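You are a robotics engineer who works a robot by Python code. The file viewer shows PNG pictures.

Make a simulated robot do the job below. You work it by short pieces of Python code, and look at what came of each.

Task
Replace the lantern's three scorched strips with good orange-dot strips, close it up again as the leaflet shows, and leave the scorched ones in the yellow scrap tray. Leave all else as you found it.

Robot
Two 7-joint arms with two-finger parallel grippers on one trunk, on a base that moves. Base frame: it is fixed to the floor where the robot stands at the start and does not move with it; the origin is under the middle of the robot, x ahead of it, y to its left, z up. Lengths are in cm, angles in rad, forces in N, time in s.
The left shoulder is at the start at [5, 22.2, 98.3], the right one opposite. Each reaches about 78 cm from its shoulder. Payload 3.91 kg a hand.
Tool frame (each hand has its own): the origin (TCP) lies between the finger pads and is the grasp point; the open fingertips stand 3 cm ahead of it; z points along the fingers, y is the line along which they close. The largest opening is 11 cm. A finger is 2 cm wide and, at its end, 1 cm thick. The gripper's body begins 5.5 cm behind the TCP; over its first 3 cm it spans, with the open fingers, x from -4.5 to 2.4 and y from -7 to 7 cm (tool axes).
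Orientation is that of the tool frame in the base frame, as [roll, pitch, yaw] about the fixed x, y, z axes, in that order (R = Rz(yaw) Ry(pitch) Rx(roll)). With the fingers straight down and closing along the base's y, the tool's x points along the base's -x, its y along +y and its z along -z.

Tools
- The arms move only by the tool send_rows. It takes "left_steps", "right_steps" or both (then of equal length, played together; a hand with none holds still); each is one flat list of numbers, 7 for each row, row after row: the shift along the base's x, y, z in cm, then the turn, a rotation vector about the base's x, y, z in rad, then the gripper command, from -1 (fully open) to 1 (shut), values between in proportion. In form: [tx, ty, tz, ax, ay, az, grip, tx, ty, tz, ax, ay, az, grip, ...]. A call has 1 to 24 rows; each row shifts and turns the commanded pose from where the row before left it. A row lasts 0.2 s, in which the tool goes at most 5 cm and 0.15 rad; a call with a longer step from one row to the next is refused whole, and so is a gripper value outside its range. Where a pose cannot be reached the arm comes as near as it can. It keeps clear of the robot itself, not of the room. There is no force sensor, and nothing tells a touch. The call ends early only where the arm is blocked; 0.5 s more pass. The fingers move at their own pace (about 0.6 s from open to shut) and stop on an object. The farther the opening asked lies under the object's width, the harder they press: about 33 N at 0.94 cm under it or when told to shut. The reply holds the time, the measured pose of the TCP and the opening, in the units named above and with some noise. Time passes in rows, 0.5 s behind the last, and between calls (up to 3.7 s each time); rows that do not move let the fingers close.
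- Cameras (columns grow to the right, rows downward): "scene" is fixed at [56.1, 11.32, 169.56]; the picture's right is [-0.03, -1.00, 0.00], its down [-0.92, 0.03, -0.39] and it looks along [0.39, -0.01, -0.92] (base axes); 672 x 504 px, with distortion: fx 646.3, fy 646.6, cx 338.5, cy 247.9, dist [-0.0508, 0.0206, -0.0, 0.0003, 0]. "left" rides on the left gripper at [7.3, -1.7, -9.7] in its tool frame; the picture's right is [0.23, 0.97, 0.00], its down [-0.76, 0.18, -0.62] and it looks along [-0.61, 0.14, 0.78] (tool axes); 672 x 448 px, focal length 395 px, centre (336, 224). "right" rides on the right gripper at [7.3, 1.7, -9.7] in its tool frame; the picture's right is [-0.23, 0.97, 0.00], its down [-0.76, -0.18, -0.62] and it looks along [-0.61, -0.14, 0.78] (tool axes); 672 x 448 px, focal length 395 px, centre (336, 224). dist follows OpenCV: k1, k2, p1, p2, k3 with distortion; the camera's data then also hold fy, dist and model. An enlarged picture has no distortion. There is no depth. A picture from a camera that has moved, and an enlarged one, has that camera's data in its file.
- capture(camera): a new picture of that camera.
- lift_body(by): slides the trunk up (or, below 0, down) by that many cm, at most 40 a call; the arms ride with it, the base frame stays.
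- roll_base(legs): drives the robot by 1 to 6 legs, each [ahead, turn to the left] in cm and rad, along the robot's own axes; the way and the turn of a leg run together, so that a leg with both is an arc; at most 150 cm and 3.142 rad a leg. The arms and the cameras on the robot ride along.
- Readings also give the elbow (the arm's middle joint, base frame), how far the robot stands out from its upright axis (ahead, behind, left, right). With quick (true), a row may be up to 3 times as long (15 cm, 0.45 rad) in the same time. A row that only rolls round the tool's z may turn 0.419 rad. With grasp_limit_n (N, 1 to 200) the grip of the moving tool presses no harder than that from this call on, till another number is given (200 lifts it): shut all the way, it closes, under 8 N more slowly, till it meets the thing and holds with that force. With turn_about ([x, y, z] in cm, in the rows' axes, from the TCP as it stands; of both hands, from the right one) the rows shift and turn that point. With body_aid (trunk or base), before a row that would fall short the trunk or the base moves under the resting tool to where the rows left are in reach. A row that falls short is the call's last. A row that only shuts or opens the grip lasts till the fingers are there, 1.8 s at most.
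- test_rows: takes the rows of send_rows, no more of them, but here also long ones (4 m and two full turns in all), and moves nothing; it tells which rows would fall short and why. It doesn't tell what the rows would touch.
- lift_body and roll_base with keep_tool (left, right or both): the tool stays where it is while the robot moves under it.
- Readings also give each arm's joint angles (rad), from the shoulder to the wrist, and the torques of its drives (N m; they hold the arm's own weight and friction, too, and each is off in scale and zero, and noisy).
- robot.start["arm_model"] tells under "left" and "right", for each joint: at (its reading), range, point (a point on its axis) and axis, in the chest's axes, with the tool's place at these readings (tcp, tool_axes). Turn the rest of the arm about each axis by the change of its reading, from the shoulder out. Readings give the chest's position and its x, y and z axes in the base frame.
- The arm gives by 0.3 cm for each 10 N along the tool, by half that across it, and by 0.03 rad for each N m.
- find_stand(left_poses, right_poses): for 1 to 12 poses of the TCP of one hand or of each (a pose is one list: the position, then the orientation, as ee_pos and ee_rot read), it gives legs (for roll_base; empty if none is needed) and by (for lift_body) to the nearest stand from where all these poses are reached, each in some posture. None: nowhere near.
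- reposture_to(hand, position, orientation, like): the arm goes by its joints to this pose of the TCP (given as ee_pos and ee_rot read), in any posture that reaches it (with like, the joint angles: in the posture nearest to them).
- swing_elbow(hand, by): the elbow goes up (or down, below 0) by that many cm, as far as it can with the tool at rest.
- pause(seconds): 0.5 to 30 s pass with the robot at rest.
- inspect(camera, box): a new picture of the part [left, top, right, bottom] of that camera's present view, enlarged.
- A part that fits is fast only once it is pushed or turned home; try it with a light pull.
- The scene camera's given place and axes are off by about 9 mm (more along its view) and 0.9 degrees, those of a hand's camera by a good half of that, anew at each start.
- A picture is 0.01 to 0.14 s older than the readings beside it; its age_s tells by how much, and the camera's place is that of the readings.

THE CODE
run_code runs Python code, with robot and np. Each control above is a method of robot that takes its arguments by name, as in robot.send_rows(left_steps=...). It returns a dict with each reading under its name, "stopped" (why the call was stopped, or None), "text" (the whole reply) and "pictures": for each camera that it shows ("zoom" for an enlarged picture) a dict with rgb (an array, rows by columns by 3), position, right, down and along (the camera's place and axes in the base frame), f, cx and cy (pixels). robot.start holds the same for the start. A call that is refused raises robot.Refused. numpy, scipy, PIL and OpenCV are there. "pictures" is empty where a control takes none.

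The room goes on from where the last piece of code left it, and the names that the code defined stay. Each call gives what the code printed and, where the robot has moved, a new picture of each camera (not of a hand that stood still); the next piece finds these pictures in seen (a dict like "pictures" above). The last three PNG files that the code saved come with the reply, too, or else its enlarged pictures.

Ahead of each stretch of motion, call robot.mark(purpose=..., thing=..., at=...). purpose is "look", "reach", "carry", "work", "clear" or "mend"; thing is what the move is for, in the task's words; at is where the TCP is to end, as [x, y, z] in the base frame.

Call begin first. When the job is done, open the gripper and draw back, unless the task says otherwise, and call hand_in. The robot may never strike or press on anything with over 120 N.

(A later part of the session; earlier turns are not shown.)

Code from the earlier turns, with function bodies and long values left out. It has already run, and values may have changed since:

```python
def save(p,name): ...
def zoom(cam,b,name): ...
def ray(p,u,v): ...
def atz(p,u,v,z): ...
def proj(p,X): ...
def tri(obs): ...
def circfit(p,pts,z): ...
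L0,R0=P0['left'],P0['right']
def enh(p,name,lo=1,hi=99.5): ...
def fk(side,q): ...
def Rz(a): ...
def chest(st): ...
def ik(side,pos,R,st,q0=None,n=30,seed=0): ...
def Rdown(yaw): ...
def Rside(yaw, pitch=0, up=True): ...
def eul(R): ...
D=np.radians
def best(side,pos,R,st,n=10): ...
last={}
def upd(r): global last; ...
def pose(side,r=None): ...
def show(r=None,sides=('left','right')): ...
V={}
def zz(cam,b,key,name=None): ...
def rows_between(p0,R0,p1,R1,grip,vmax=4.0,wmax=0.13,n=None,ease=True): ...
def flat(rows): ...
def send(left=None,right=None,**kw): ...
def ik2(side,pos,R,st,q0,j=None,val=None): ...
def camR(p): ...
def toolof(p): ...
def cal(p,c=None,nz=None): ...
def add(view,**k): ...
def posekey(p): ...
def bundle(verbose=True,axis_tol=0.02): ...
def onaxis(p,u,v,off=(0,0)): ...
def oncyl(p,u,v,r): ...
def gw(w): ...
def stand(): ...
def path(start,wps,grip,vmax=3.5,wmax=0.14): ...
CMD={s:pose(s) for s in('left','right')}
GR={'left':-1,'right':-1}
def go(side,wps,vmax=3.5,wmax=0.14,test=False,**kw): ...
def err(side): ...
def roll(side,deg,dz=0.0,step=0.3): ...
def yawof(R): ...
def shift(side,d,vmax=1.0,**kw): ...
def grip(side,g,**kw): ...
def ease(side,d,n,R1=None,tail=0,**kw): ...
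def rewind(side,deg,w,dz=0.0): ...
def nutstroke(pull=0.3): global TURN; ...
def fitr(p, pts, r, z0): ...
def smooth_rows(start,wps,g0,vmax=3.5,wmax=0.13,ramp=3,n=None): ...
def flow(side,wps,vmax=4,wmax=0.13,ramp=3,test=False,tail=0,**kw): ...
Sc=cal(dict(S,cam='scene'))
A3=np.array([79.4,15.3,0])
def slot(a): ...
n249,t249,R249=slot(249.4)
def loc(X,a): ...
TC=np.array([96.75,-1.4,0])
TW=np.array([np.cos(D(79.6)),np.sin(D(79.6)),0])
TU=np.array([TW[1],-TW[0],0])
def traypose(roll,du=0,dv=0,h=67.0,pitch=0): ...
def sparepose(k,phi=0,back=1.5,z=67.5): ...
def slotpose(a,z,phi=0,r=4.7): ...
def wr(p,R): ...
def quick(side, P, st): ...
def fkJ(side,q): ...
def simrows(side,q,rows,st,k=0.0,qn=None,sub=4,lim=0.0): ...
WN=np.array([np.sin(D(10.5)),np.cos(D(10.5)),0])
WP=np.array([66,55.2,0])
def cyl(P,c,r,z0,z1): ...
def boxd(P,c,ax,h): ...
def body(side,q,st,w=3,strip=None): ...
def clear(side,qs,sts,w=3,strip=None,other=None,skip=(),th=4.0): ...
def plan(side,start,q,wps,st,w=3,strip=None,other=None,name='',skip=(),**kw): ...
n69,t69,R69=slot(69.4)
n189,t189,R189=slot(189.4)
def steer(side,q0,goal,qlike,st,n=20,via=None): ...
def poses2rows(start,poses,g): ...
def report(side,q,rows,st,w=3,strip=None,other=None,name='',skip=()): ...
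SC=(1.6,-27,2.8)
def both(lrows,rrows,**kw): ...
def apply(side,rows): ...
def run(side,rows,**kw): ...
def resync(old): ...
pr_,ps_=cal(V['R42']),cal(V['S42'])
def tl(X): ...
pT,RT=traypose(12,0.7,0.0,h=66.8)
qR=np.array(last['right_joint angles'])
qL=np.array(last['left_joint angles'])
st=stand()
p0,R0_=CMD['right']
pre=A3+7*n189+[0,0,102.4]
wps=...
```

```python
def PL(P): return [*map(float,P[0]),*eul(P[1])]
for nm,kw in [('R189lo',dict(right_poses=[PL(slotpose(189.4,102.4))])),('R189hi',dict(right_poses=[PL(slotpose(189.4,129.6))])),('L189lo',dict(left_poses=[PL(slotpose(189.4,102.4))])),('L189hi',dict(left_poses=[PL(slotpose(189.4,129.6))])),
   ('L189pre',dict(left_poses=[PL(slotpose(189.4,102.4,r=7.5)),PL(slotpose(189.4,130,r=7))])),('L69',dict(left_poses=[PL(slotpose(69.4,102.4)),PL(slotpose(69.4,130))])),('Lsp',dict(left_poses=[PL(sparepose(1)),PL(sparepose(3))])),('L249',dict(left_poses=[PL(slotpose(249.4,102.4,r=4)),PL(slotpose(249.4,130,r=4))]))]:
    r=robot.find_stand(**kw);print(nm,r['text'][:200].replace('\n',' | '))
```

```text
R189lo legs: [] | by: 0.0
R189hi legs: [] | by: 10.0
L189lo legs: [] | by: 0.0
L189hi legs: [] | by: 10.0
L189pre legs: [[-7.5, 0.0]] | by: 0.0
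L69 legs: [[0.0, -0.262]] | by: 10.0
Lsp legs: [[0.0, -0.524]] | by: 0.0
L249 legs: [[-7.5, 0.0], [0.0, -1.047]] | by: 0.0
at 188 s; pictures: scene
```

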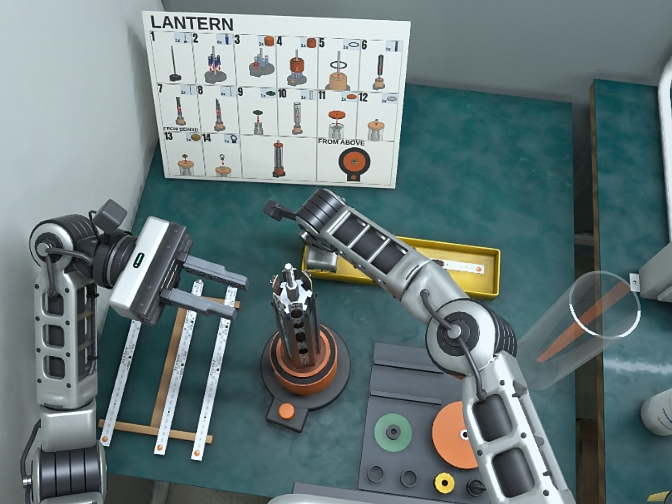

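```python
lo,hi=slotpose(69.4,102.4),slotpose(69.4,129.4)
rows=path(CMD['left'],[lo,hi],0,vmax=2.5)
print(robot.test_rows(left_steps=flat(rows))['text'])
for zc in(102.4,110,112):
  for hd_ in (0.125,0.0):
    s2=(st[0],st[1],hd_,zc);print('trunk',zc,hd_)
    for n,s,P in[('tray20mid','right',traypose(20,-1,-12.5)),('tray22','right',traypose(22,-1,0)),('69lo','left',lo),('69hi','left',hi),('189lo','left',slotpose(189.4,102.4)),('sp1/12','left',sparepose(1,12)),('sp3/12','left',sparepose(3,12)),('sp2/12','left',sparepose(2,12))]:
        print('  ',s,n,quick(s,P,s2))
```

```text
every row is in reach
trunk 102.4 0.125
   right tray20mid 47.3 dn  90 out  67 up  18 in  56
   right tray22 52.8 dn  82 out  67 up  32 in  54
   left 69lo 48.8 dn 110 out  80 up 110 in 149
   left 69hi 55.8 dn 106 out  93 up 114 in 129
   left 189lo 28.4 dn  78 out 125 up  78 in   0
   left sp1/12 53.3 dn  88 out  64 up  38 in  68
   left sp3/12 50.8 dn  92 out  66 up  31 in  66
   left sp2/12 51.4 dn  91 out  65 up  33 in  67
trunk 102.4 0.0
   right tray20mid 50.0 dn  87 out  66 up  24 in  56
   right tray22 55.5 dn  76 out  64 up  39 in  54
   left 69lo 46.0 dn 109 out  76 up 109 in 154
   left 69hi 53.4 dn 104 out  87 up 115 in 136
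   left 189lo 26.4 dn  81 out 132 up  81 in   2
   left sp1/12 50.7 dn  93 out  64 up  32 in  69
   left sp3/12 48.1 dn  96 out  66 up  25 in  67
   left sp2/12 48.7 dn  96 out  65 up  27 in  68
trunk 110 0.125
   right tray20mid 50.2 dn  77 out  59 up  15 in  48
   right tray22 55.5 dn  68 out  57 up  31 in  46
   left 69lo 49.4 dn 112 out  81 up 108 in 147
   left 69hi 52.5 dn 106 out  86 up 114 in 139
   left 189lo 29.4 dn  72 out 125 up  84 in   7
   left sp1/12 55.8 dn  74 out  56 up  37 in  59
   left sp3/12 53.4 dn  79 out  57 up  29 in  58
   left sp2/12 54.0 dn  78 out  57 up  31 in  58
trunk 110 0.0
   right tray20mid 52.7 dn  73 out  57 up  22 in  48
   right tray22 58.0 dn  59 out  53 up  42 in  48
   left 69lo 46.7 dn 112 out  77 up 107 in 153
   left 69hi 50.0 dn 104 out  81 up 115 in 145
   left 189lo 27.5 dn  75 out 131 up  86 in   7
   left sp1/12 53.3 dn  80 out  56 up  30 in  60
   left sp3/12 50.9 dn  83 out  58 up  22 in  59
   left sp2/12 51.5 dn  82 out  57 up  24 in  59
trunk 112 0.125
   right tray20mid 51.1 dn  73 out  56 up  15 in  46
   right tray22 56.3 dn  64 out  54 up  32 in  45
   left 69lo 49.7 dn 113 out  81 up 107 in 146
   left 69hi 51.8 dn 106 out  85 up 114 in 141
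   left 189lo 30.0 dn  70 out 124 up  85 in   9
   left sp1/12 56.6 dn  69 out  54 up  38 in  57
   left sp3/12 54.3 dn  75 out  55 up  29 in  56
   left sp2/12 54.9 dn  74 out  54 up  31 in  56
trunk 112 0.0
   right tray20mid 53.6 dn  69 out  54 up  22 in  46
   right tray22   59 --
   left 69lo 47.0 dn 113 out  77 up 106 in 152
   left 69hi 49.2 dn 104 out  80 up 115 in 146
   left 189lo 28.1 dn  73 out 131 up  87 in   9
   left sp1/12 54.2 dn  76 out  54 up  30 in  58
   left sp3/12 51.8 dn  79 out  56 up  22 in  56
   left sp2/12 52.3 dn  78 out  55 up  24 in  57
at 188 s; pictures: scene
```

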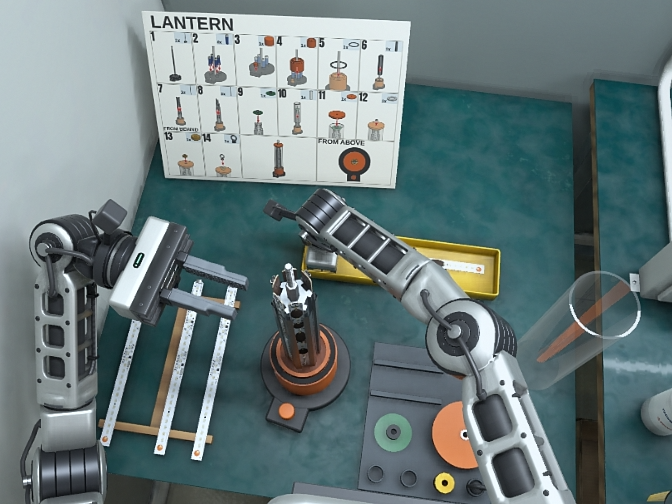

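```python
st=stand();qR=np.array(last['right_joint angles']);qL=np.array(last['left_joint angles']);p0,R0_=CMD['right']
recv=(A3+6*n249+[0,0,115.5],R249);OL=body('left',qL,st)
for nm,mid in [('a',[([93,4,90],Rside(D(72),D(60))),([84,5,107],Rside(D(70),D(20)))]),
               ('b',[([94,3,88],Rside(D(60),D(50))),([86,3,104],Rside(D(55),D(10)))]),
               ('c',[([93,4,95],Rside(D(75),D(70))),([84,5,111],Rside(D(72),D(40)))]),
               ('d',[([95,3,85],Rside(D(55),D(40))),([87,3,98],Rside(D(50),D(5)))])]:
    wps=[(p0+[-1,0,7],R0_)]+mid+[recv]
    e,q,qs=plan('right',CMD['right'],qR,wps,st,3,other=OL,name=nm);print('   q6',qs[::2,5].round(2))
```

```text
a right 19 rows; end q [ 2.24  1.13 -1.8   2.23 -1.22  0.12  0.1 ] elb [ 59. -34. 111.] miss 0.0 margin 0.28 j 4 row 18 dq 0.17
    {('table', 'fing'): (3.1, 0)}
   q6 [1.06 1.11 1.07 1.02 0.97 0.84 0.69 0.51 0.26 0.12]
b right 21 rows; end q [ 2.18  1.14 -1.73  2.23 -1.29  0.15  0.16] elb [ 60. -34. 110.] miss 0.0 margin 0.28 j 4 row 20 dq 0.28
    {('table', 'fing'): (3.1, 0), ('tube', 'fore'): (3.8, 8)}
   q6 [1.06 1.11 1.02 0.87 0.75 0.57 0.39 0.19 0.21 0.18 0.15]
c right 22 rows; end q [ 2.23  1.13 -1.79  2.23 -1.24  0.13  0.12] elb [ 59. -34. 111.] miss 0.0 margin 0.28 j 4 row 21 dq 0.18
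    {('table', 'fing'): (3.1, 0)}
   q6 [1.05 1.11 1.15 1.19 1.26 1.24 1.17 1.05 0.8  0.49 0.17]
d right 24 rows; end q [ 2.12  1.14 -1.67  2.23 -1.34  0.17  0.2 ] elb [ 60. -34. 110.] miss 0.0 margin 0.25 j 4 row 19 dq 0.42
    {('table', 'fing'): (3.1, 0), ('tube', 'upper'): (3.6, 7), ('tube', 'fore'): (-1.0, 11), ('tube', 'wrist'): (1.4, 14)}
   q6 [1.06 1.11 1.   0.81 0.63 0.45 0.21 0.2  0.19 0.14 0.12 0.17]
at 188 s; pictures: none, as the robot has not moved
```

```python
recv=(A3+6.5*n249+[0,0,116.5],R249)
wps=[(p0+[-1,0,7],R0_,gw(2.3)),([93,4,90],Rside(D(72),D(60)),gw(3.4)),([84,5,107],Rside(D(70),D(20))),recv]
rr=smooth_rows(CMD['right'],wps,GR['right'])
lr=smooth_rows(CMD['left'],[(A3+7*n69+[0,0,102.4],R69)],GR['left'],n=len(rr),ramp=5)
print(robot.test_rows(right_steps=flat(rr))['text'])
robot.mark(purpose='reach',thing='scorched strip',at=list(slotpose(69.4,102.4)[0]))
both(lr,rr)
zz('left',[250,60,420,215],'L44','z0.png');zz('scene',[232,258,312,322],'S44','z1.png');zz('scene',[290,210,520,310],'S44b','z2.png');
```

```text
every row is in reach
left at [ 81.95  21.81 102.31] err [ 0.09 -0.04 -0.09] [0.   0.16 0.21] w 2.65 q [0.997, 0.19, -0.311, 1.244, -1.009, 1.747, -0.969] elb [63.86, 42.53, 87.74] tq [14.61, 0.5, 2.86, 4.57, 0.65, -0.56, -0.01]
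right at [ 77.12   9.29 116.48] err [ 0.01  0.07 -0.02] [ 0.01 -0.05  0.19] w 3.45 q [2.244, 1.138, -1.763, 2.222, -1.161, 0.166, 0.068] elb [59.17, -34.32, 110.67] tq [6.01, -2.64, 3.78, -2.56, -0.01, -0.81, -0.05]
at 193 s; pictures: scene, right, left, z0.png, z1.png, z2.png
```

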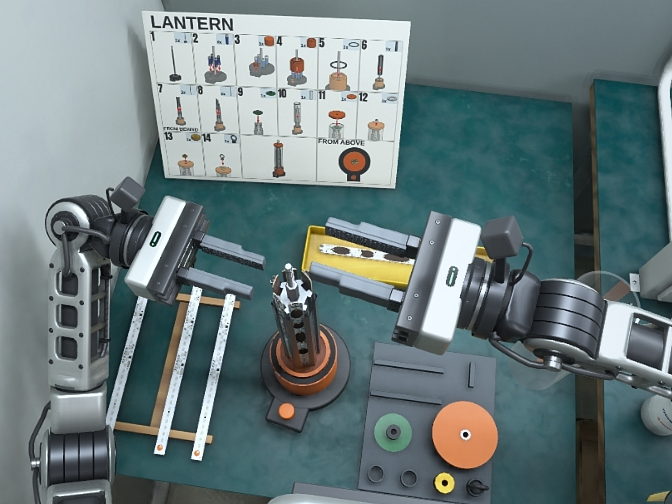

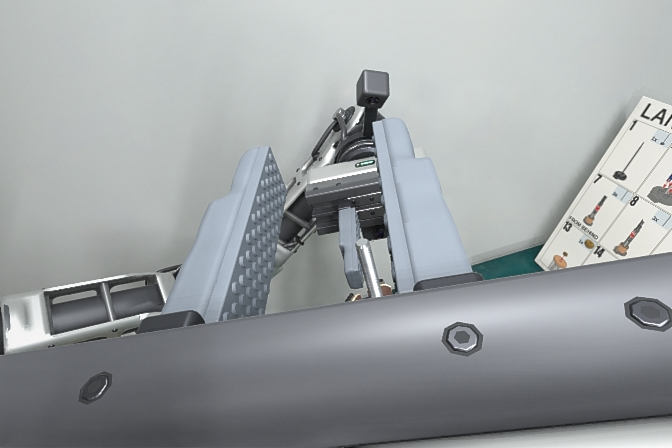

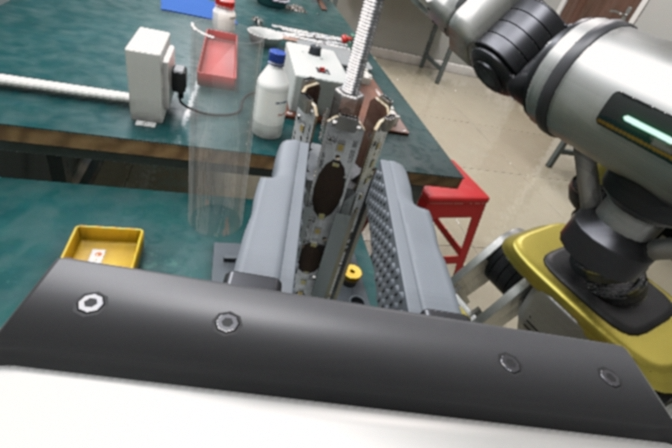

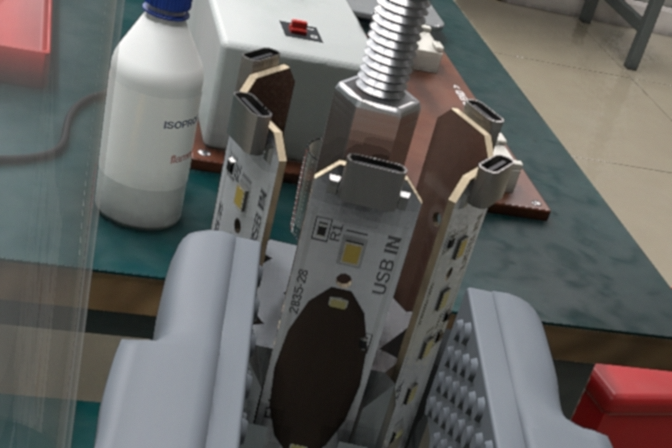

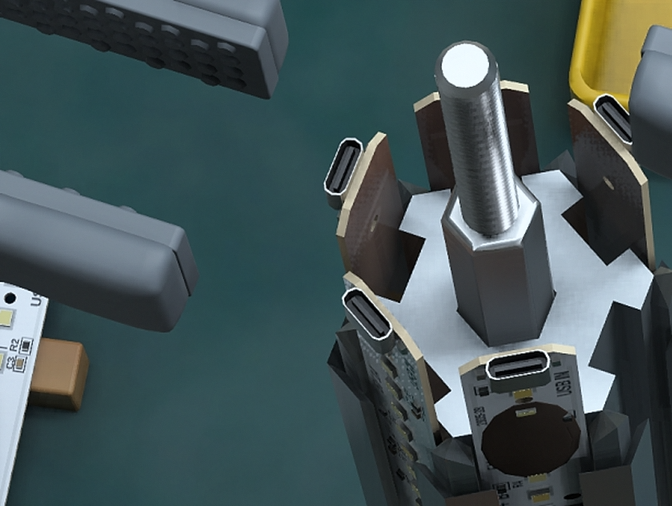

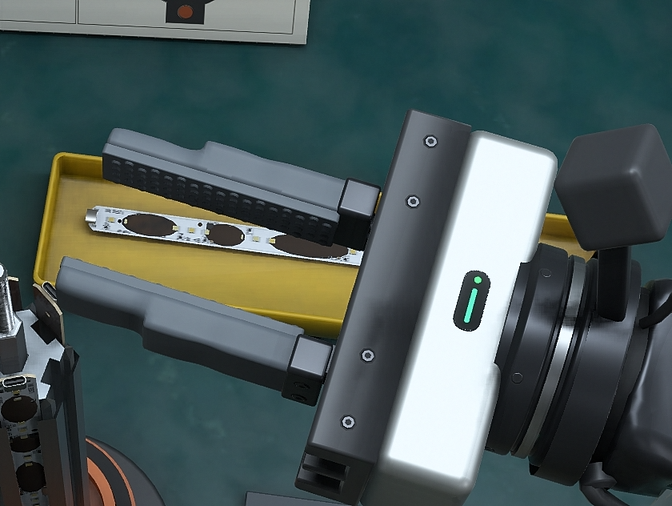

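```python
ps_,pl_=cal(V['S44']),cal(V['L44']);t,R=toolof(V['L44'])
for n,ob in dict(usb=[(ps_,345,166),(pl_,377,163)],shA=[(ps_,377,133),(pl_,314,176)],shB=[(ps_,337,234),(pl_,422,204)],fA=[(ps_,264,28),(pl_,259,242)],fB=[(ps_,184,229),(pl_,467,289)]).items():
    X,e=tri(ob);print(n,loc(X,69.4),e)
print('tool',loc(t,69.4),'nb',loc(atz(ps_,343,277,103.6),69.4),loc(atz(ps_,414,103,103.6),69.4))
```

```text
usb [  2.17  -0.12 104.08] [0.04, 0.04]
shA [  2.02  -0.9  103.61] [0.06, 0.06]
shB [  2.02   0.68 103.58] [0.03, 0.03]
fA [  4.09  -1.71 103.53] [0.11, 0.11]
fB [  4.06   1.23 103.44] [0.04, 0.04]
tool [  7.04  -0.18 102.48] nb [  1.73   1.27 103.6 ] [  1.7   -1.41 103.6 ]
at 193 s; pictures: none, as the robot has not moved
```

```python
GR['left']=gw(2.2)
ease('left',-2.3*n69+0.1*t69,6,tail=1)
zz('left',[260,90,420,230],'L45','z0.png');zz('scene',[250,260,310,312],'S45','z1.png');print(loc(toolof(V['L45'])[0],69.4))
```

```text
left at [ 81.04  19.75 102.53] err [0.08 0.02 0.13] [0.02 0.04 0.04] w 2.21 q [0.969, 0.169, -0.33, 1.314, -1.026, 1.693, -0.942] elb [63.45, 42.05, 87.06] tq [14.68, 0.31, 2.57, 4.36, 0.58, -0.61, 0.05]
[  4.77   0.   102.34]
at 194 s; pictures: scene, right, left, z0.png, z1.png
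```

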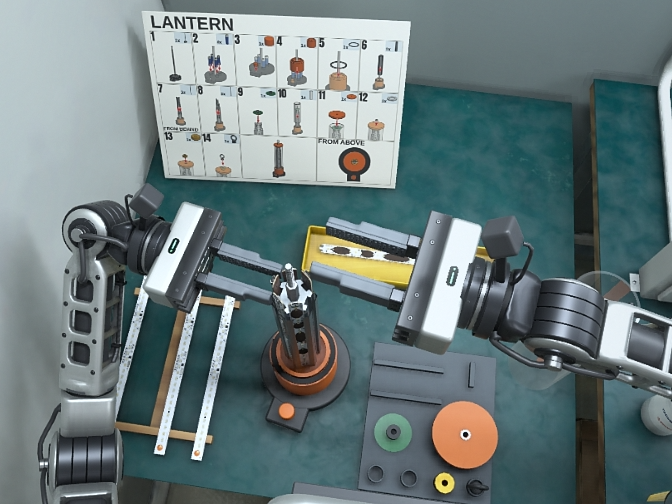

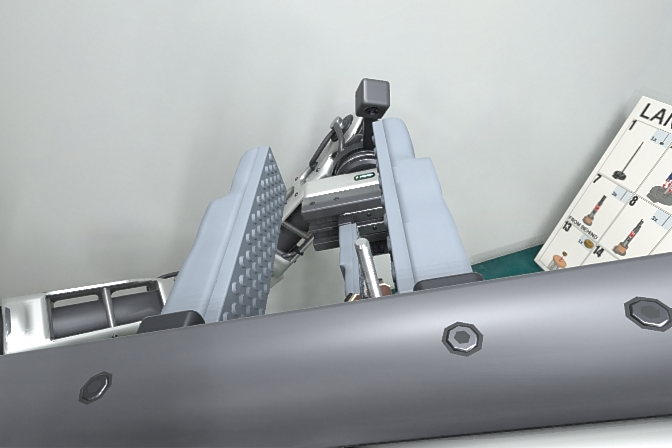

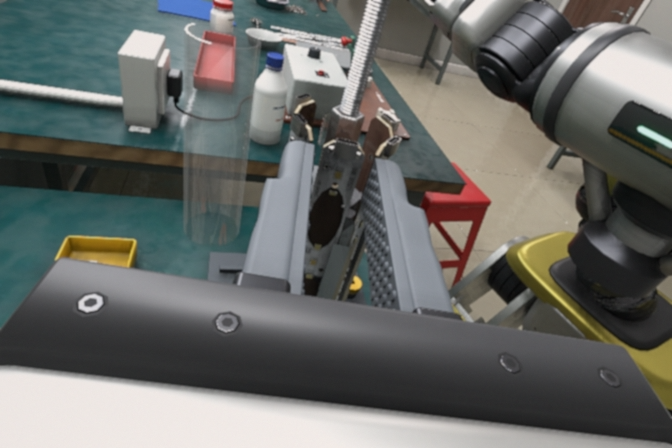

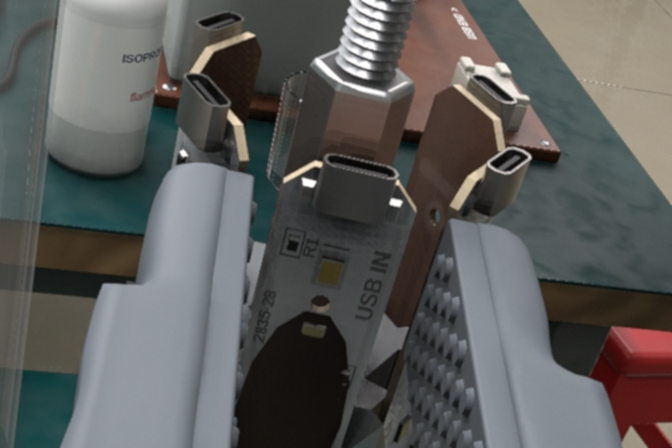

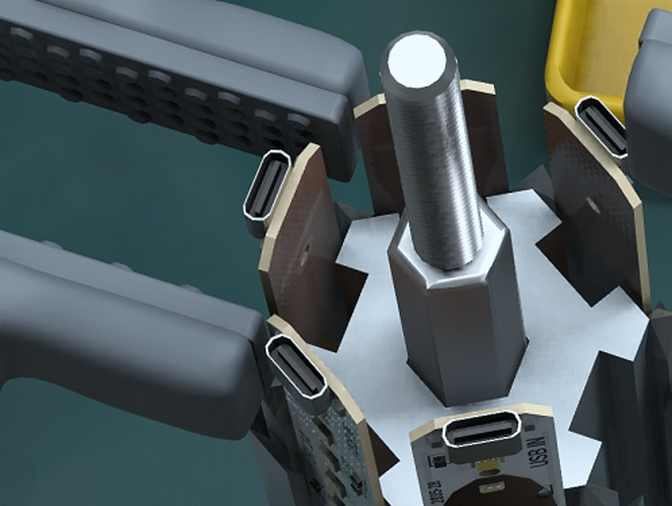

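```python
ps_,pl_=cal(V['S45']),cal(V['L45'])
for n,ob in dict(usb=[(ps_,268,186),(pl_,361,167)],shA=[(ps_,306,143),(pl_,283,183)],shB=[(ps_,259,270),(pl_,416,213)],fA=[(ps_,342,119),(pl_,254,177)],fB=[(ps_,264,313),(pl_,450,219)]).items():
    X,e=tri(ob);print(n,loc(X,69.4),e,loc(atz(ob[0][0],*ob[0][1:],X[2]),69.4))
print('nb',loc(atz(ps_,268,321,103.6),69.4),loc(atz(ps_,353,109,103.6),69.4))
```

```text
usb [  2.21  -0.1  103.94] [0.02, 0.02] [  2.21  -0.11 103.94]
shA [  2.08  -0.88 103.48] [0.0, 0.0] [  2.08  -0.88 103.48]
shB [  2.05   0.7  103.46] [0.01, 0.01] [  2.05   0.69 103.46]
fA [  1.83  -1.25 103.37] [0.06, 0.06] [  1.83  -1.32 103.37]
fB [  1.84   1.14 103.37] [0.02, 0.02] [  1.84   1.12 103.37]
nb [  1.72   1.27 103.6 ] [  1.7   -1.39 103.6 ]
at 194 s; pictures: none, as the robot has not moved
```

```python
ease('left',-0.11*n69,1)
grip('left',1,grasp_limit_n=15)
zz('scene',[250,260,310,312],'S46','z0.png')
robot.mark(purpose='work',thing='scorched strip',at=list(A3+4.7*n69+[0,0,129.4]))
ease('left',[0,0,1.0],5)
zz('left',[260,90,420,230],'L46','z1.png');
```

```text
left at [ 80.97  19.62 102.3 ] err [ 0.05 -0.01 -0.1 ] [0.02 0.16 0.1 ] w 2.21 q [0.969, 0.168, -0.332, 1.314, -1.028, 1.691, -0.942] elb [63.57, 41.87, 87.15] tq [14.5, -0.03, 2.54, 4.3, 0.63, -0.59, 0.03]
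left at [ 80.97  19.62 102.29] err [ 0.05 -0.01 -0.11] [0.   0.05 0.04] w 1.55 q [0.969, 0.168, -0.332, 1.314, -1.028, 1.691, -0.942] elb [63.57, 41.87, 87.15] tq [15.04, 0.29, 2.53, 4.37, 0.66, -0.63, 0.0]
left at [ 81.1   19.64 103.54] err [0.18 0.01 0.14] [-0.    0.05 -0.01] w 1.55 q [0.991, 0.168, -0.33, 1.312, -1.021, 1.688, -0.923] elb [63.94, 41.4, 87.39] tq [15.09, -0.11, 2.68, 4.15, 0.7, -0.64, 0.04]
at 197 s; pictures: scene, left, z0.png, z1.png
```

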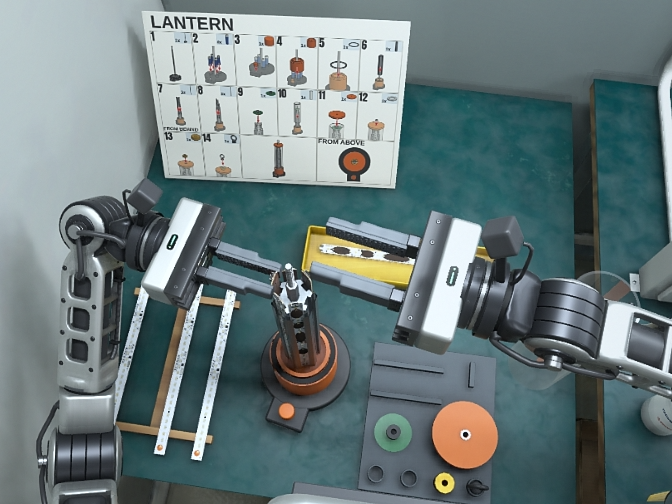

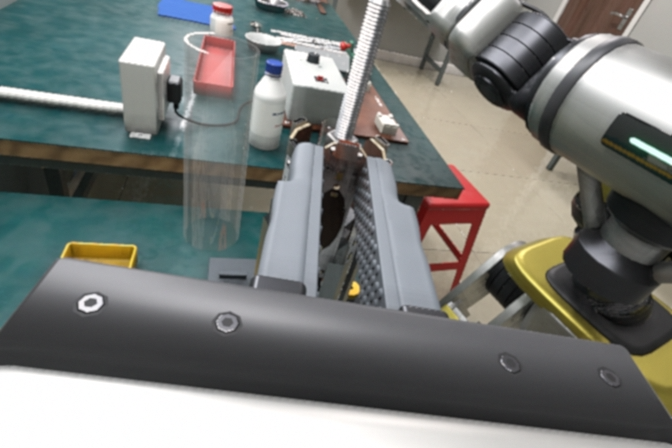

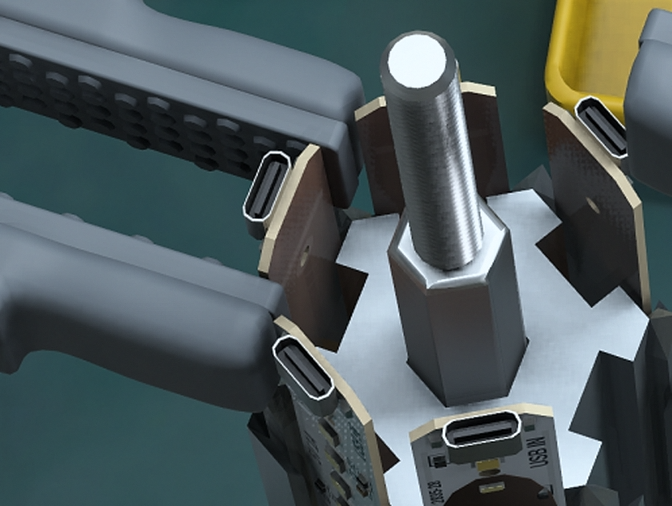

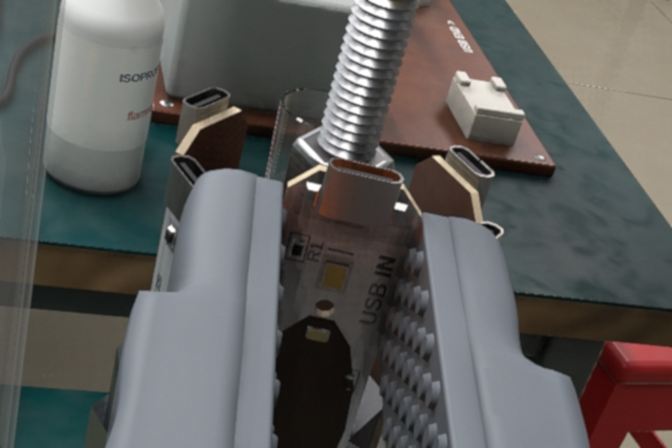

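```python
p0,R0_=CMD['left']
flow('left',[(p0+[0,0,25.8],R0_)],vmax=1.7,ramp=3,tail=1)
zz('scene',[255,265,320,325],'S47','z0.png');zz('right',[240,20,440,300],'R47','z1.png');zz('scene',[225,130,345,300],'S47b','z2.png');
```

```text
left at [ 80.95  19.73 129.34] err [0.03 0.1  0.14] [ 0.03  0.1  -0.01] w 1.55 q [1.719, 0.068, -0.316, 0.77, -0.92, 1.714, -0.689] elb [67.72, 39.38, 108.54] tq [15.51, 0.35, 2.41, 3.89, 0.53, -0.85, 0.01]
at 201 s; pictures: scene, left, z0.png, z1.png, z2.png
```

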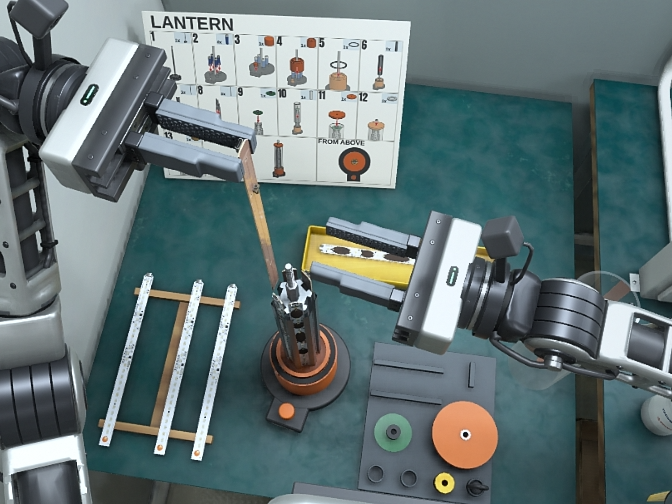

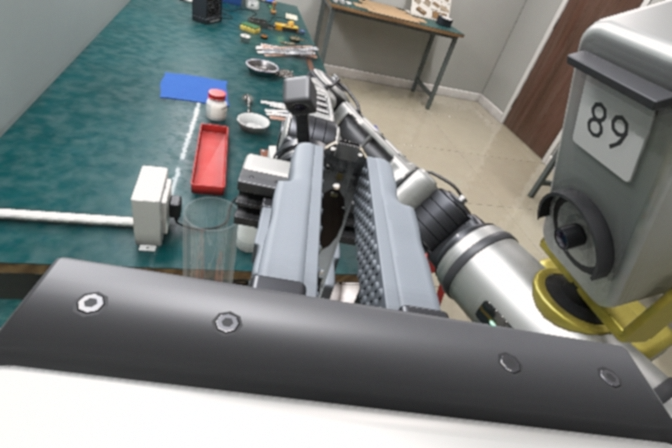

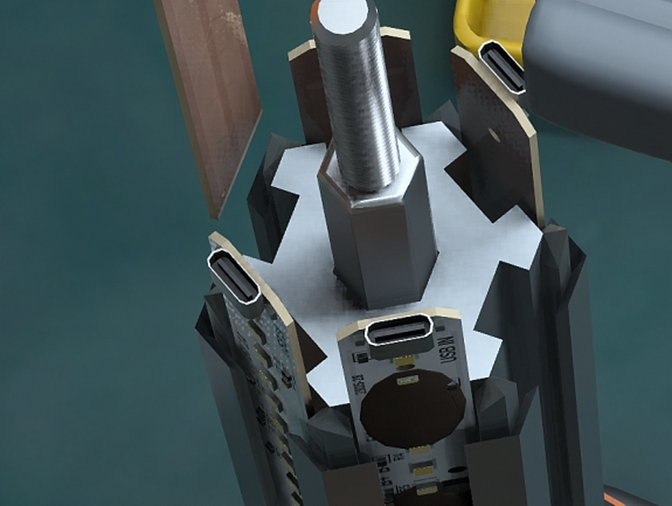

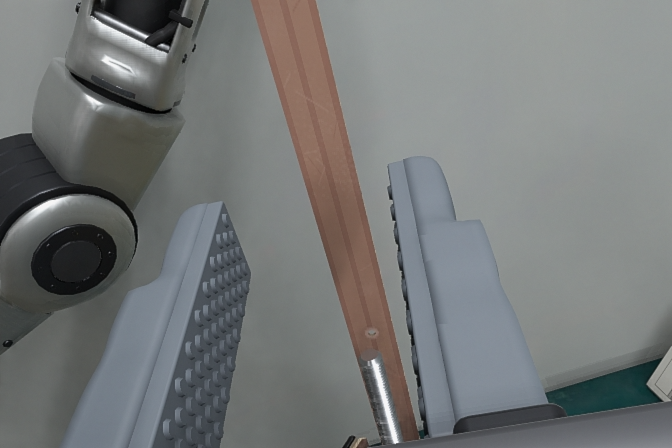

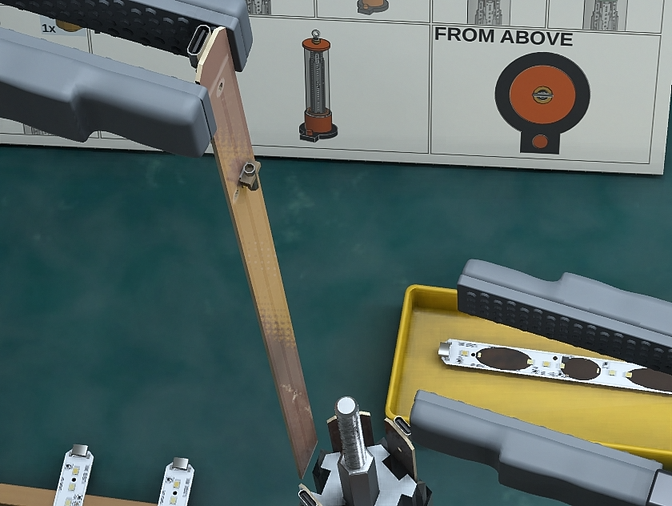

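```python
ps_=cal(V['S47']);tl_,Rl_=toolof(dict(seen['left'],cam='left'));zb=tl_[2]+1.6-28.45;print(loc(tl_,69.4),zb)
b1,b2=atz(ps_,215,219,zb),atz(ps_,262,110,zb);print(loc(b1,69.4),loc(b2,69.4))
ps_=cal(V['S47b']);top=atz(ps_,198,42,tl_[2]+1.62);print('usb',loc(top,69.4))
pr_=cal(V['R47']);tr_,Rr_=toolof(V['R47']);print('right tool',loc(tr_,69.4))
def onplane(p,u,v,P0,n):
    o,d=ray(p,u,v);return o+d*((P0-o)@n)/(d@n)
for uv in[(251,0),(318,0),(305,180),(361,180),(360,350),(398,350)]: print(loc(onplane(pr_,*uv,A3+2.15*n69,n69),69.4))
```

```text
[  4.85   0.12 129.39] 102.5443341382571
[  2.     0.72 102.54] [  1.95  -0.89 102.54]
usb [  2.19   0.05 131.01]
right tool [ -6.38  -0.25 116.68]
[  2.15   0.65 120.28]
[  2.15  -1.   119.88]
[  2.15   0.59 115.19]
[  2.15  -1.06 114.79]
[  2.15   0.36 108.16]
[  2.15  -1.   107.84]
at 201 s; pictures: none, as the robot has not moved
```

```python
robot.mark(purpose='reach',thing='scorched strip',at=list(A3-0.25*n69+[0,0,116.6]))
ease('right',6.13*n69+0.06*t69,6)
grip('right',1,grasp_limit_n=15)
robot.mark(purpose='clear',thing='scorched strip',at=list(A3+9*n69+[0,0,129]))
grip('left',gw(3.2))
zz('right',[240,40,440,260],'R48','z0.png')
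st=stand();qR=np.array(last['right_joint angles']);qL=np.array(last['left_joint angles'])
SM=(14.4,-14.1,2.2)
pT,RT=traypose(10,-1.3,-12.75,h=67.1);p0,R0_=CMD['right']
wR=[(p0+[0.3,0,2.8],R0_),(p0+5*t249+[0,0,3.5],R0_),([90,7,112],Rside(D(74),D(25))),([93.5,1,95],Rside(D(79),D(70))),(pT+[-0.6,0,7],RT),(pT,RT)]
p0,R0_=CMD['left']
sp=sparepose(3,10)
wL=[(p0+4*n69,R0_),([84,26,118],Rside(D(-80),D(15))),([88,27,98],Rside(D(-40),D(50))),(sp[0]-7*sp[1][:,2],sp[1])]
e,q,qsL=plan('left',CMD['left'],qL,wL,st,3.2,name='spare')
e,q,qsR=plan('right',CMD['right'],qR,wR,st,1.6,SM,name='tray');print(qsR[::2,5].round(2))
```

```text
right at [ 79.19  15.18 116.63] err [-0.02  0.21  0.13] [ 0.03 -0.04  0.02] w 3.45 q [2.562, 0.806, -2.194, 2.119, -1.176, -0.162, 0.234] elb [59.69, -28.38, 119.89] tq [6.79, -2.01, 3.84, -3.01, -0.1, -0.82, -0.07]
right at [ 79.19  15.17 116.62] err [-0.02  0.2   0.12] [ 0.05 -0.    0.13] w 1.52 q [2.56, 0.806, -2.194, 2.119, -1.176, -0.161, 0.234] elb [59.87, -28.45, 119.68] tq [6.7, -1.82, 3.75, -3.17, -0.05, -0.91, 0.01]
left at [ 80.94  19.72 129.33] err [0.02 0.09 0.13] [ 0.01  0.04 -0.07] w 3.21 q [1.712, 0.07, -0.316, 0.78, -0.92, 1.712, -0.688] elb [67.79, 39.34, 108.39] tq [16.01, 0.41, 2.17, 3.63, 0.48, -0.76, -0.01]
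spare left 22 rows; end q [ 1.16  0.35 -1.15  1.31 -2.11  1.57  0.55] elb [64. 46. 92.] miss 0.0 margin 0.2 j 6 row 2 dq 0.2
    {('wall', 'wrist'): (2.2, 4), ('wall', 'fore'): (0.1, 10), ('wall', 'upper'): (-3.6, 12)}
tray right 22 rows; end q [ 1.54  0.49 -2.01  1.24 -1.62  1.05 -0.45] elb [ 73. -19. 101.] miss 0.0 margin 0.4 j 3 row 0 dq 0.38
    {('core', 'strip'): (-1.2, 0), ('tube', 'upper'): (-1.9, 21), ('tube', 'fore'): (-1.3, 21), ('table', 'strip'): (1.1, 21), ('table', 'fing'): (3.1, 21)}
[-0.13  0.22  0.61  0.91  1.12  1.28  1.38  1.32  1.24  1.15  1.06]
at 205 s; pictures: scene, right, left, z0.png
```

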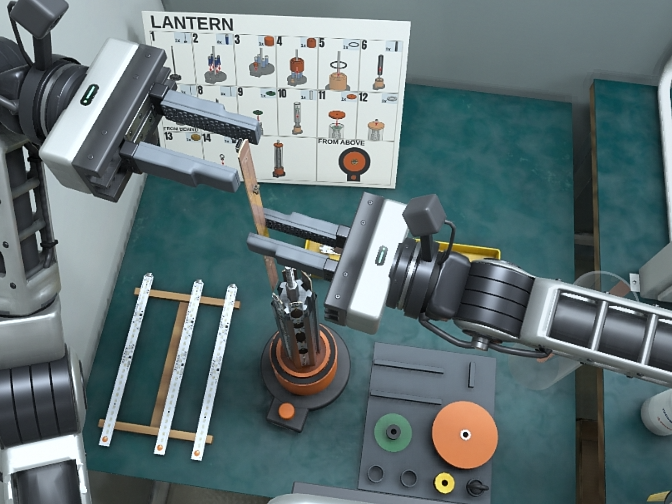

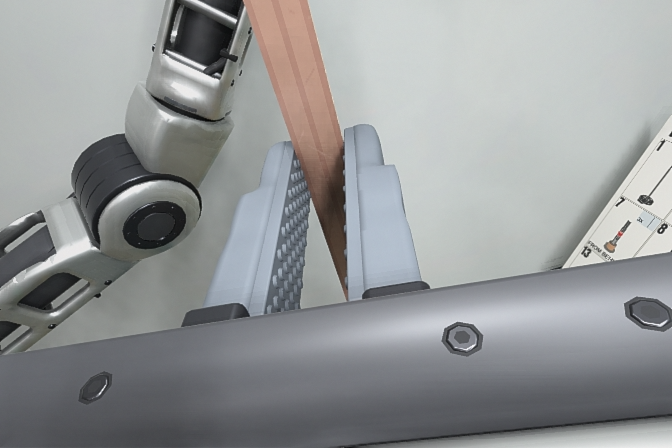

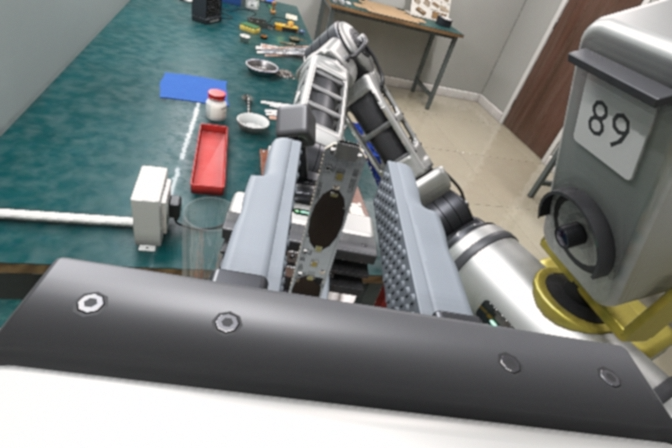

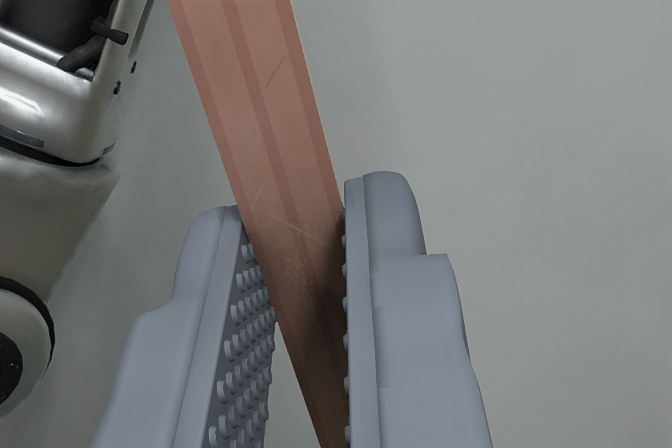

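```python
def W2T(w,R): return (np.array(w,float)+19.04*R[:,2],R)
stC=(st[0],st[1],st[2],st[3]+9);up=np.array([0,0,9.])
sL=(CMD['left'][0]+up,CMD['left'][1]);sR=(CMD['right'][0]+up,CMD['right'][1])
sp=sparepose(3,12);pre=(sp[0]-7*sp[1][:,2],sp[1]);print(wr(*pre),wr(*sL))
for nm,mid in [('a',[W2T([88,37,126],Rside(D(-90),D(15))),W2T([88,33,110],Rside(D(-45),D(45)))]),
               ('b',[W2T([88,37,122],Rside(D(-80),D(5))),W2T([88,32,108],Rside(D(-25),D(25)))]),
               ('c',[W2T([90,37,126],Rside(D(-95),D(35))),W2T([90,33,110],Rside(D(-60),D(65)))])]:
    plan('left',sL,qL,[(sL[0]+2.5*n69,sL[1])]+mid+[pre,sp],stC,3.2,name=nm)
for roll_,dv_ in((10,-12.75),(20,-12.75)):
    pT,RT=traypose(roll_,-1.3,dv_,h=67.1)
    for nm,mid in [('a',[([88,9,119],Rside(D(72),D(20))),([93.5,3,98],Rside(D(79),D(68)))]),('b',[([88,11,119],Rside(D(80),D(15))),([95,7,98],Rside(D(90),D(55)))])]:
        e,q,qs=plan('right',sR,qR,mid+[(pT+[-0.6,0,7],RT),(pT,RT)],stC,1.6,SM,name=nm+str(roll_));print(qs[:8,5].round(2))
```

```text
[85.97494753 28.33500084 94.92725872] [ 87.6204122   37.45427099 138.2       ]
a left 26 rows; end q [ 0.93  0.2  -1.15  0.94 -2.31  1.2   0.39] elb [62. 41. 94.] miss 0.0 margin 0.22 j 6 row 1 dq 0.13
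    {('wall', 'upper'): (1.8, 18), ('core', 'body'): (3.3, 24), ('table', 'fing'): (2.9, 25)}
b left 28 rows; end q [ 0.88  0.17 -1.03  0.94 -2.41  1.24  0.35] elb [62. 40. 93.] miss 0.0 margin 0.22 j 6 row 1 dq 0.2
    {('wall', 'upper'): (2.9, 20), ('core', 'body'): (3.3, 25), ('table', 'fing'): (2.9, 27)}
c left 27 rows; end q [ 0.93  0.2  -1.16  0.94 -2.3   1.2   0.4 ] elb [63. 41. 94.] miss 0.0 margin 0.15 j 6 row 3 dq 0.15
    {('wall', 'upper'): (2.1, 19), ('core', 'body'): (3.3, 25), ('table', 'fing'): (2.9, 26)}
a10 right 22 rows; end q [ 1.37  0.37 -2.09  1.02 -1.59  0.88 -0.51] elb [ 73. -16. 105.] miss 0.0 margin 0.41 j 4 row 0 dq 0.46
    {('core', 'strip'): (1.3, 1), ('tube', 'upper'): (2.6, 21), ('tube', 'fore'): (2.7, 21), ('table', 'strip'): (1.1, 21), ('table', 'fing'): (3.1, 21)}
[-0.11  0.21  0.4   0.55  0.67  0.8   0.9   0.99]
b10 right 22 rows; end q [ 1.34  0.39 -2.02  1.02 -1.66  0.91 -0.51] elb [ 73. -16. 104.] miss 0.0 margin 0.41 j 4 row 0 dq 0.52
    {('core', 'strip'): (1.3, 0), ('tube', 'upper'): (1.9, 21), ('tube', 'fore'): (2.1, 21), ('table', 'strip'): (1.1, 21), ('table', 'fing'): (3.1, 21)}
[-0.1   0.23  0.44  0.61  0.75  0.86  0.96  1.03]
a20 right 22 rows; end q [ 1.41  0.41 -2.18  1.21 -1.92  0.79 -0.15] elb [ 73. -17. 106.] miss 0.0 margin 0.39 j 3 row 21 dq 0.46
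    {('core', 'strip'): (1.3, 1), ('tube', 'fore'): (2.6, 21), ('table', 'strip'): (1.1, 21), ('tube', 'upper'): (3.2, 21), ('table', 'fing'): (2.6, 21)}
[-0.11  0.21  0.4   0.55  0.67  0.8   0.9   0.99]
b20 right 22 rows; end q [ 1.36  0.43 -2.09  1.21 -1.97  0.83 -0.17] elb [ 73. -17. 105.] miss 0.0 margin 0.41 j 4 row 0 dq 0.52
    {('core', 'strip'): (1.3, 0), ('tube', 'fore'): (1.7, 21), ('tube', 'upper'): (2.2, 21), ('table', 'strip'): (1.1, 21), ('table', 'fing'): (2.6, 21)}
[-0.1   0.23  0.44  0.61  0.75  0.86  0.96  1.04]
at 205 s; pictures: none, as the robot has not moved
```

```python
for k,p,uvs in[('L1',cal(V['L1']),[(520,0),(447,108)]),('L0',cal(dict(L0,cam='left')),[(560,0),(470,118)]),('R4',cal(V['R4']),[(516,22),(560,3)])]:
    print(k,[ (atz(p,*uv,0).round(1).tolist(),round(float((WP-atz(p,*uv,0))@WN),1)) for uv in uvs])
print('table corner',(WP-atz(cal(V['R4']),529,138,66))@WN,(WP-atz(cal(V['L1']),549,214,66))@WN)
up=np.array([0,0,11.]);stC=(st[0],st[1],st[2],st[3]+11)
sL=(CMD['left'][0]+up,CMD['left'][1]);sR=(CMD['right'][0]+up,CMD['right'][1])
sp=sparepose(3,13);pre=(sp[0]-7*sp[1][:,2],sp[1])
for nm,mid in [('b',[W2T([89,36,124],Rside(D(-80),D(0))),W2T([89,30,108],Rside(D(-25),D(20)))]),
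               ('d',[W2T([89,35,122],Rside(D(-70),D(-5))),W2T([89,29,106],Rside(D(-12),D(10)))]),
               ('e',[W2T([90,36,124],Rside(D(-75),D(0))),W2T([90,29,108],Rside(D(-15),D(25)))])]:
    e,q,qs=plan('left',sL,qL,[(sL[0]+2.5*n69,sL[1])]+mid+[pre,sp],stC,3.2,name=nm)
pT,RT=traypose(14,-1.3,-12.3,h=67.1)
for nm,mid in [('a',[([88,9,121],Rside(D(72),D(20))),([93.5,3,100],Rside(D(79),D(68)))]),('c',[([88,8,123],Rside(D(62),D(25))),([93,1,102],Rside(D(66),D(75)))])]:
    e,q,qs=plan('right',sR,qR,mid+[(pT+[-0.6,0,7],RT),(pT,RT)],stC,1.6,SM,name=nm);print(qs[:8,5].round(2))
```

```text
L1 [([43.7, 61.7, 0.0], -2.3), ([74.5, 55.1, 0.0], -1.5)]
L0 [([40.8, 61.4, 0.0], -1.5), ([69.4, 54.4, 0.0], 0.1)]
R4 [([46.7, 59.9, 0.0], -1.1), ([34.8, 61.9, 0.0], -0.9)]
table corner 2.7401545007748465 3.3339154953428247
b left 28 rows; end q [ 0.83  0.14 -0.98  0.88 -2.47  1.19  0.31] elb [61. 39. 94.] miss 0.0 margin 0.22 j 6 row 1 dq 0.22
    {('wall', 'upper'): (3.9, 21), ('core', 'body'): (3.2, 25), ('table', 'fing'): (2.8, 27)}
d left 30 rows; end q [ 0.74  0.05 -0.69  0.88 -2.71  1.26  0.19] elb [60. 37. 92.] miss 0.8 margin 0.0 j 5 row 16 dq 0.27
    {('core', 'body'): (3.2, 27), ('table', 'fing'): (2.8, 29)}
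e left 29 rows; end q [ 0.84  0.14 -1.    0.88 -2.45  1.18  0.32] elb [61. 40. 94.] miss 0.0 margin 0.22 j 6 row 1 dq 0.21
    {('core', 'body'): (3.2, 26), ('table', 'fing'): (2.8, 28)}
a right 22 rows; end q [ 1.34  0.35 -2.13  1.02 -1.7   0.8  -0.39] elb [ 73. -15. 106.] miss 0.0 margin 0.41 j 4 row 0 dq 0.46
    {('core', 'strip'): (2.6, 1), ('table', 'strip'): (1.1, 21), ('tube', 'fore'): (3.6, 21), ('table', 'fing'): (2.9, 21), ('tube', 'upper'): (3.8, 21)}
[-0.1   0.22  0.41  0.56  0.68  0.81  0.92  1.  ]
c right 23 rows; end q [ 1.39  0.32 -2.24  1.02 -1.61  0.75 -0.38] elb [ 73. -14. 107.] miss 0.0 margin 0.32 j 3 row 19 dq 0.36
    {('core', 'strip'): (2.9, 1), ('table', 'strip'): (1.1, 22), ('table', 'fing'): (2.9, 22)}
[-0.11  0.19  0.4   0.55  0.67  0.81  0.91  1.  ]
at 205 s; pictures: none, as the robot has not moved
```

```python
robot.mark(purpose='carry',thing='scorched strip',at=list(pT))
upd(robot.lift_body(by=11))
for s in('left','right'): CMD[s]=(CMD[s][0]+up,CMD[s][1]);err(s)
st=stand();print(st)
p0,R0_=CMD['right']
wR=[(p0+2*n249+[1.5,0,-0.3],Rside(D(67),D(3))),([88,8,123],Rside(D(62),D(25))),([93,1,102],Rside(D(66),D(75))),(pT+[-0.6,0,8],RT),(pT+[-0.3,0,4],RT)]
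rr=smooth_rows(CMD['right'],wR,1,ramp=4)
qs=report('right',np.array(last['right_joint angles']),rr,st,1.6,SM);print(len(rr),robot.test_rows(right_steps=flat(rr[:24]))['text'])
```

```text
left at [ 80.99  19.73 140.31] err [0.07 0.1  0.11] [0.05 0.15 0.04] w 3.21 q [1.709, 0.061, -0.291, 0.782, -0.944, 1.721, -0.681] elb [67.83, 39.28, 119.45] tq [15.94, 0.36, 1.95, 3.19, 0.52, -0.67, 0.0]
right at [ 79.29  15.09 127.49] err [ 0.08  0.12 -0.01] [-0.01 -0.01  0.08] w 1.51 q [2.557, 0.808, -2.19, 2.121, -1.168, -0.161, 0.222] elb [60.07, -28.39, 130.88] tq [6.6, -2.17, 3.61, -3.35, -0.11, -0.78, 0.03]
(36.92, 11.59, 0.125, 113.5)
 right 23 rows; end q [ 1.53  0.35 -2.32  1.18 -1.56  0.75 -0.33] elb [ 74. -15. 111.] miss 0.0 margin 0.24 j 3 row 21 dq 0.28 step 3.5 0.123
    {('core', 'strip'): (2.9, 1)}
23 every row is in reach
at 207 s; pictures: scene, right, left
```

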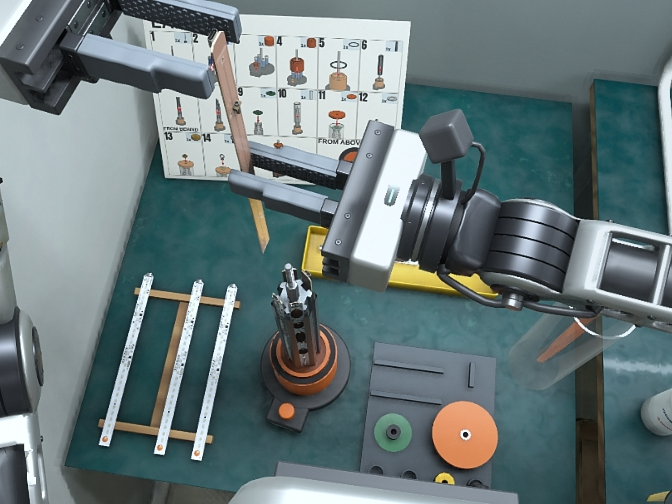

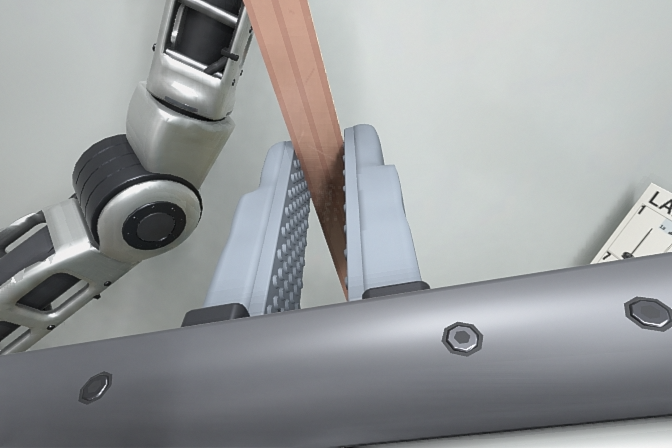

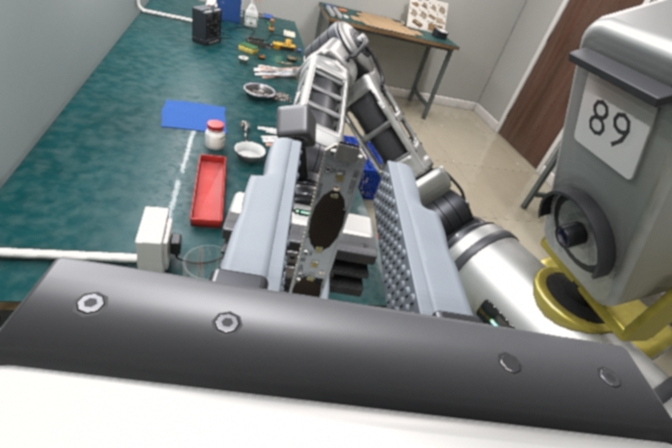

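```python
lr=[[*(n69*k),0,0,0,GR['left']] for k in(0.8,1.1,0.6)]
both(lr,[[0]*6+[1]]+rr)
zz('scene',[290,200,520,320],'S49','z0.png');
```

```text
left at [ 81.92  21.85 140.36] err [ 0.12 -0.12  0.16] [ 0.04  0.15 -0.07] w 3.21 q [1.758, 0.082, -0.286, 0.66, -0.935, 1.794, -0.728] elb [67.3, 39.6, 120.81] tq [15.47, 0.94, 2.0, 3.6, 0.53, -0.76, 0.01]
right at [94.53 -0.28 74.37] err [0.01 0.41 0.36] [0.33 0.22 0.1 ] w 1.51 q [1.466, 0.405, -2.168, 1.18, -1.679, 0.84, -0.339] elb [73.38, -16.63, 109.19] tq [12.39, 0.24, 3.2, -0.74, -0.19, -0.05, 0.04]
at 212 s; pictures: scene, right, left, z0.png
```

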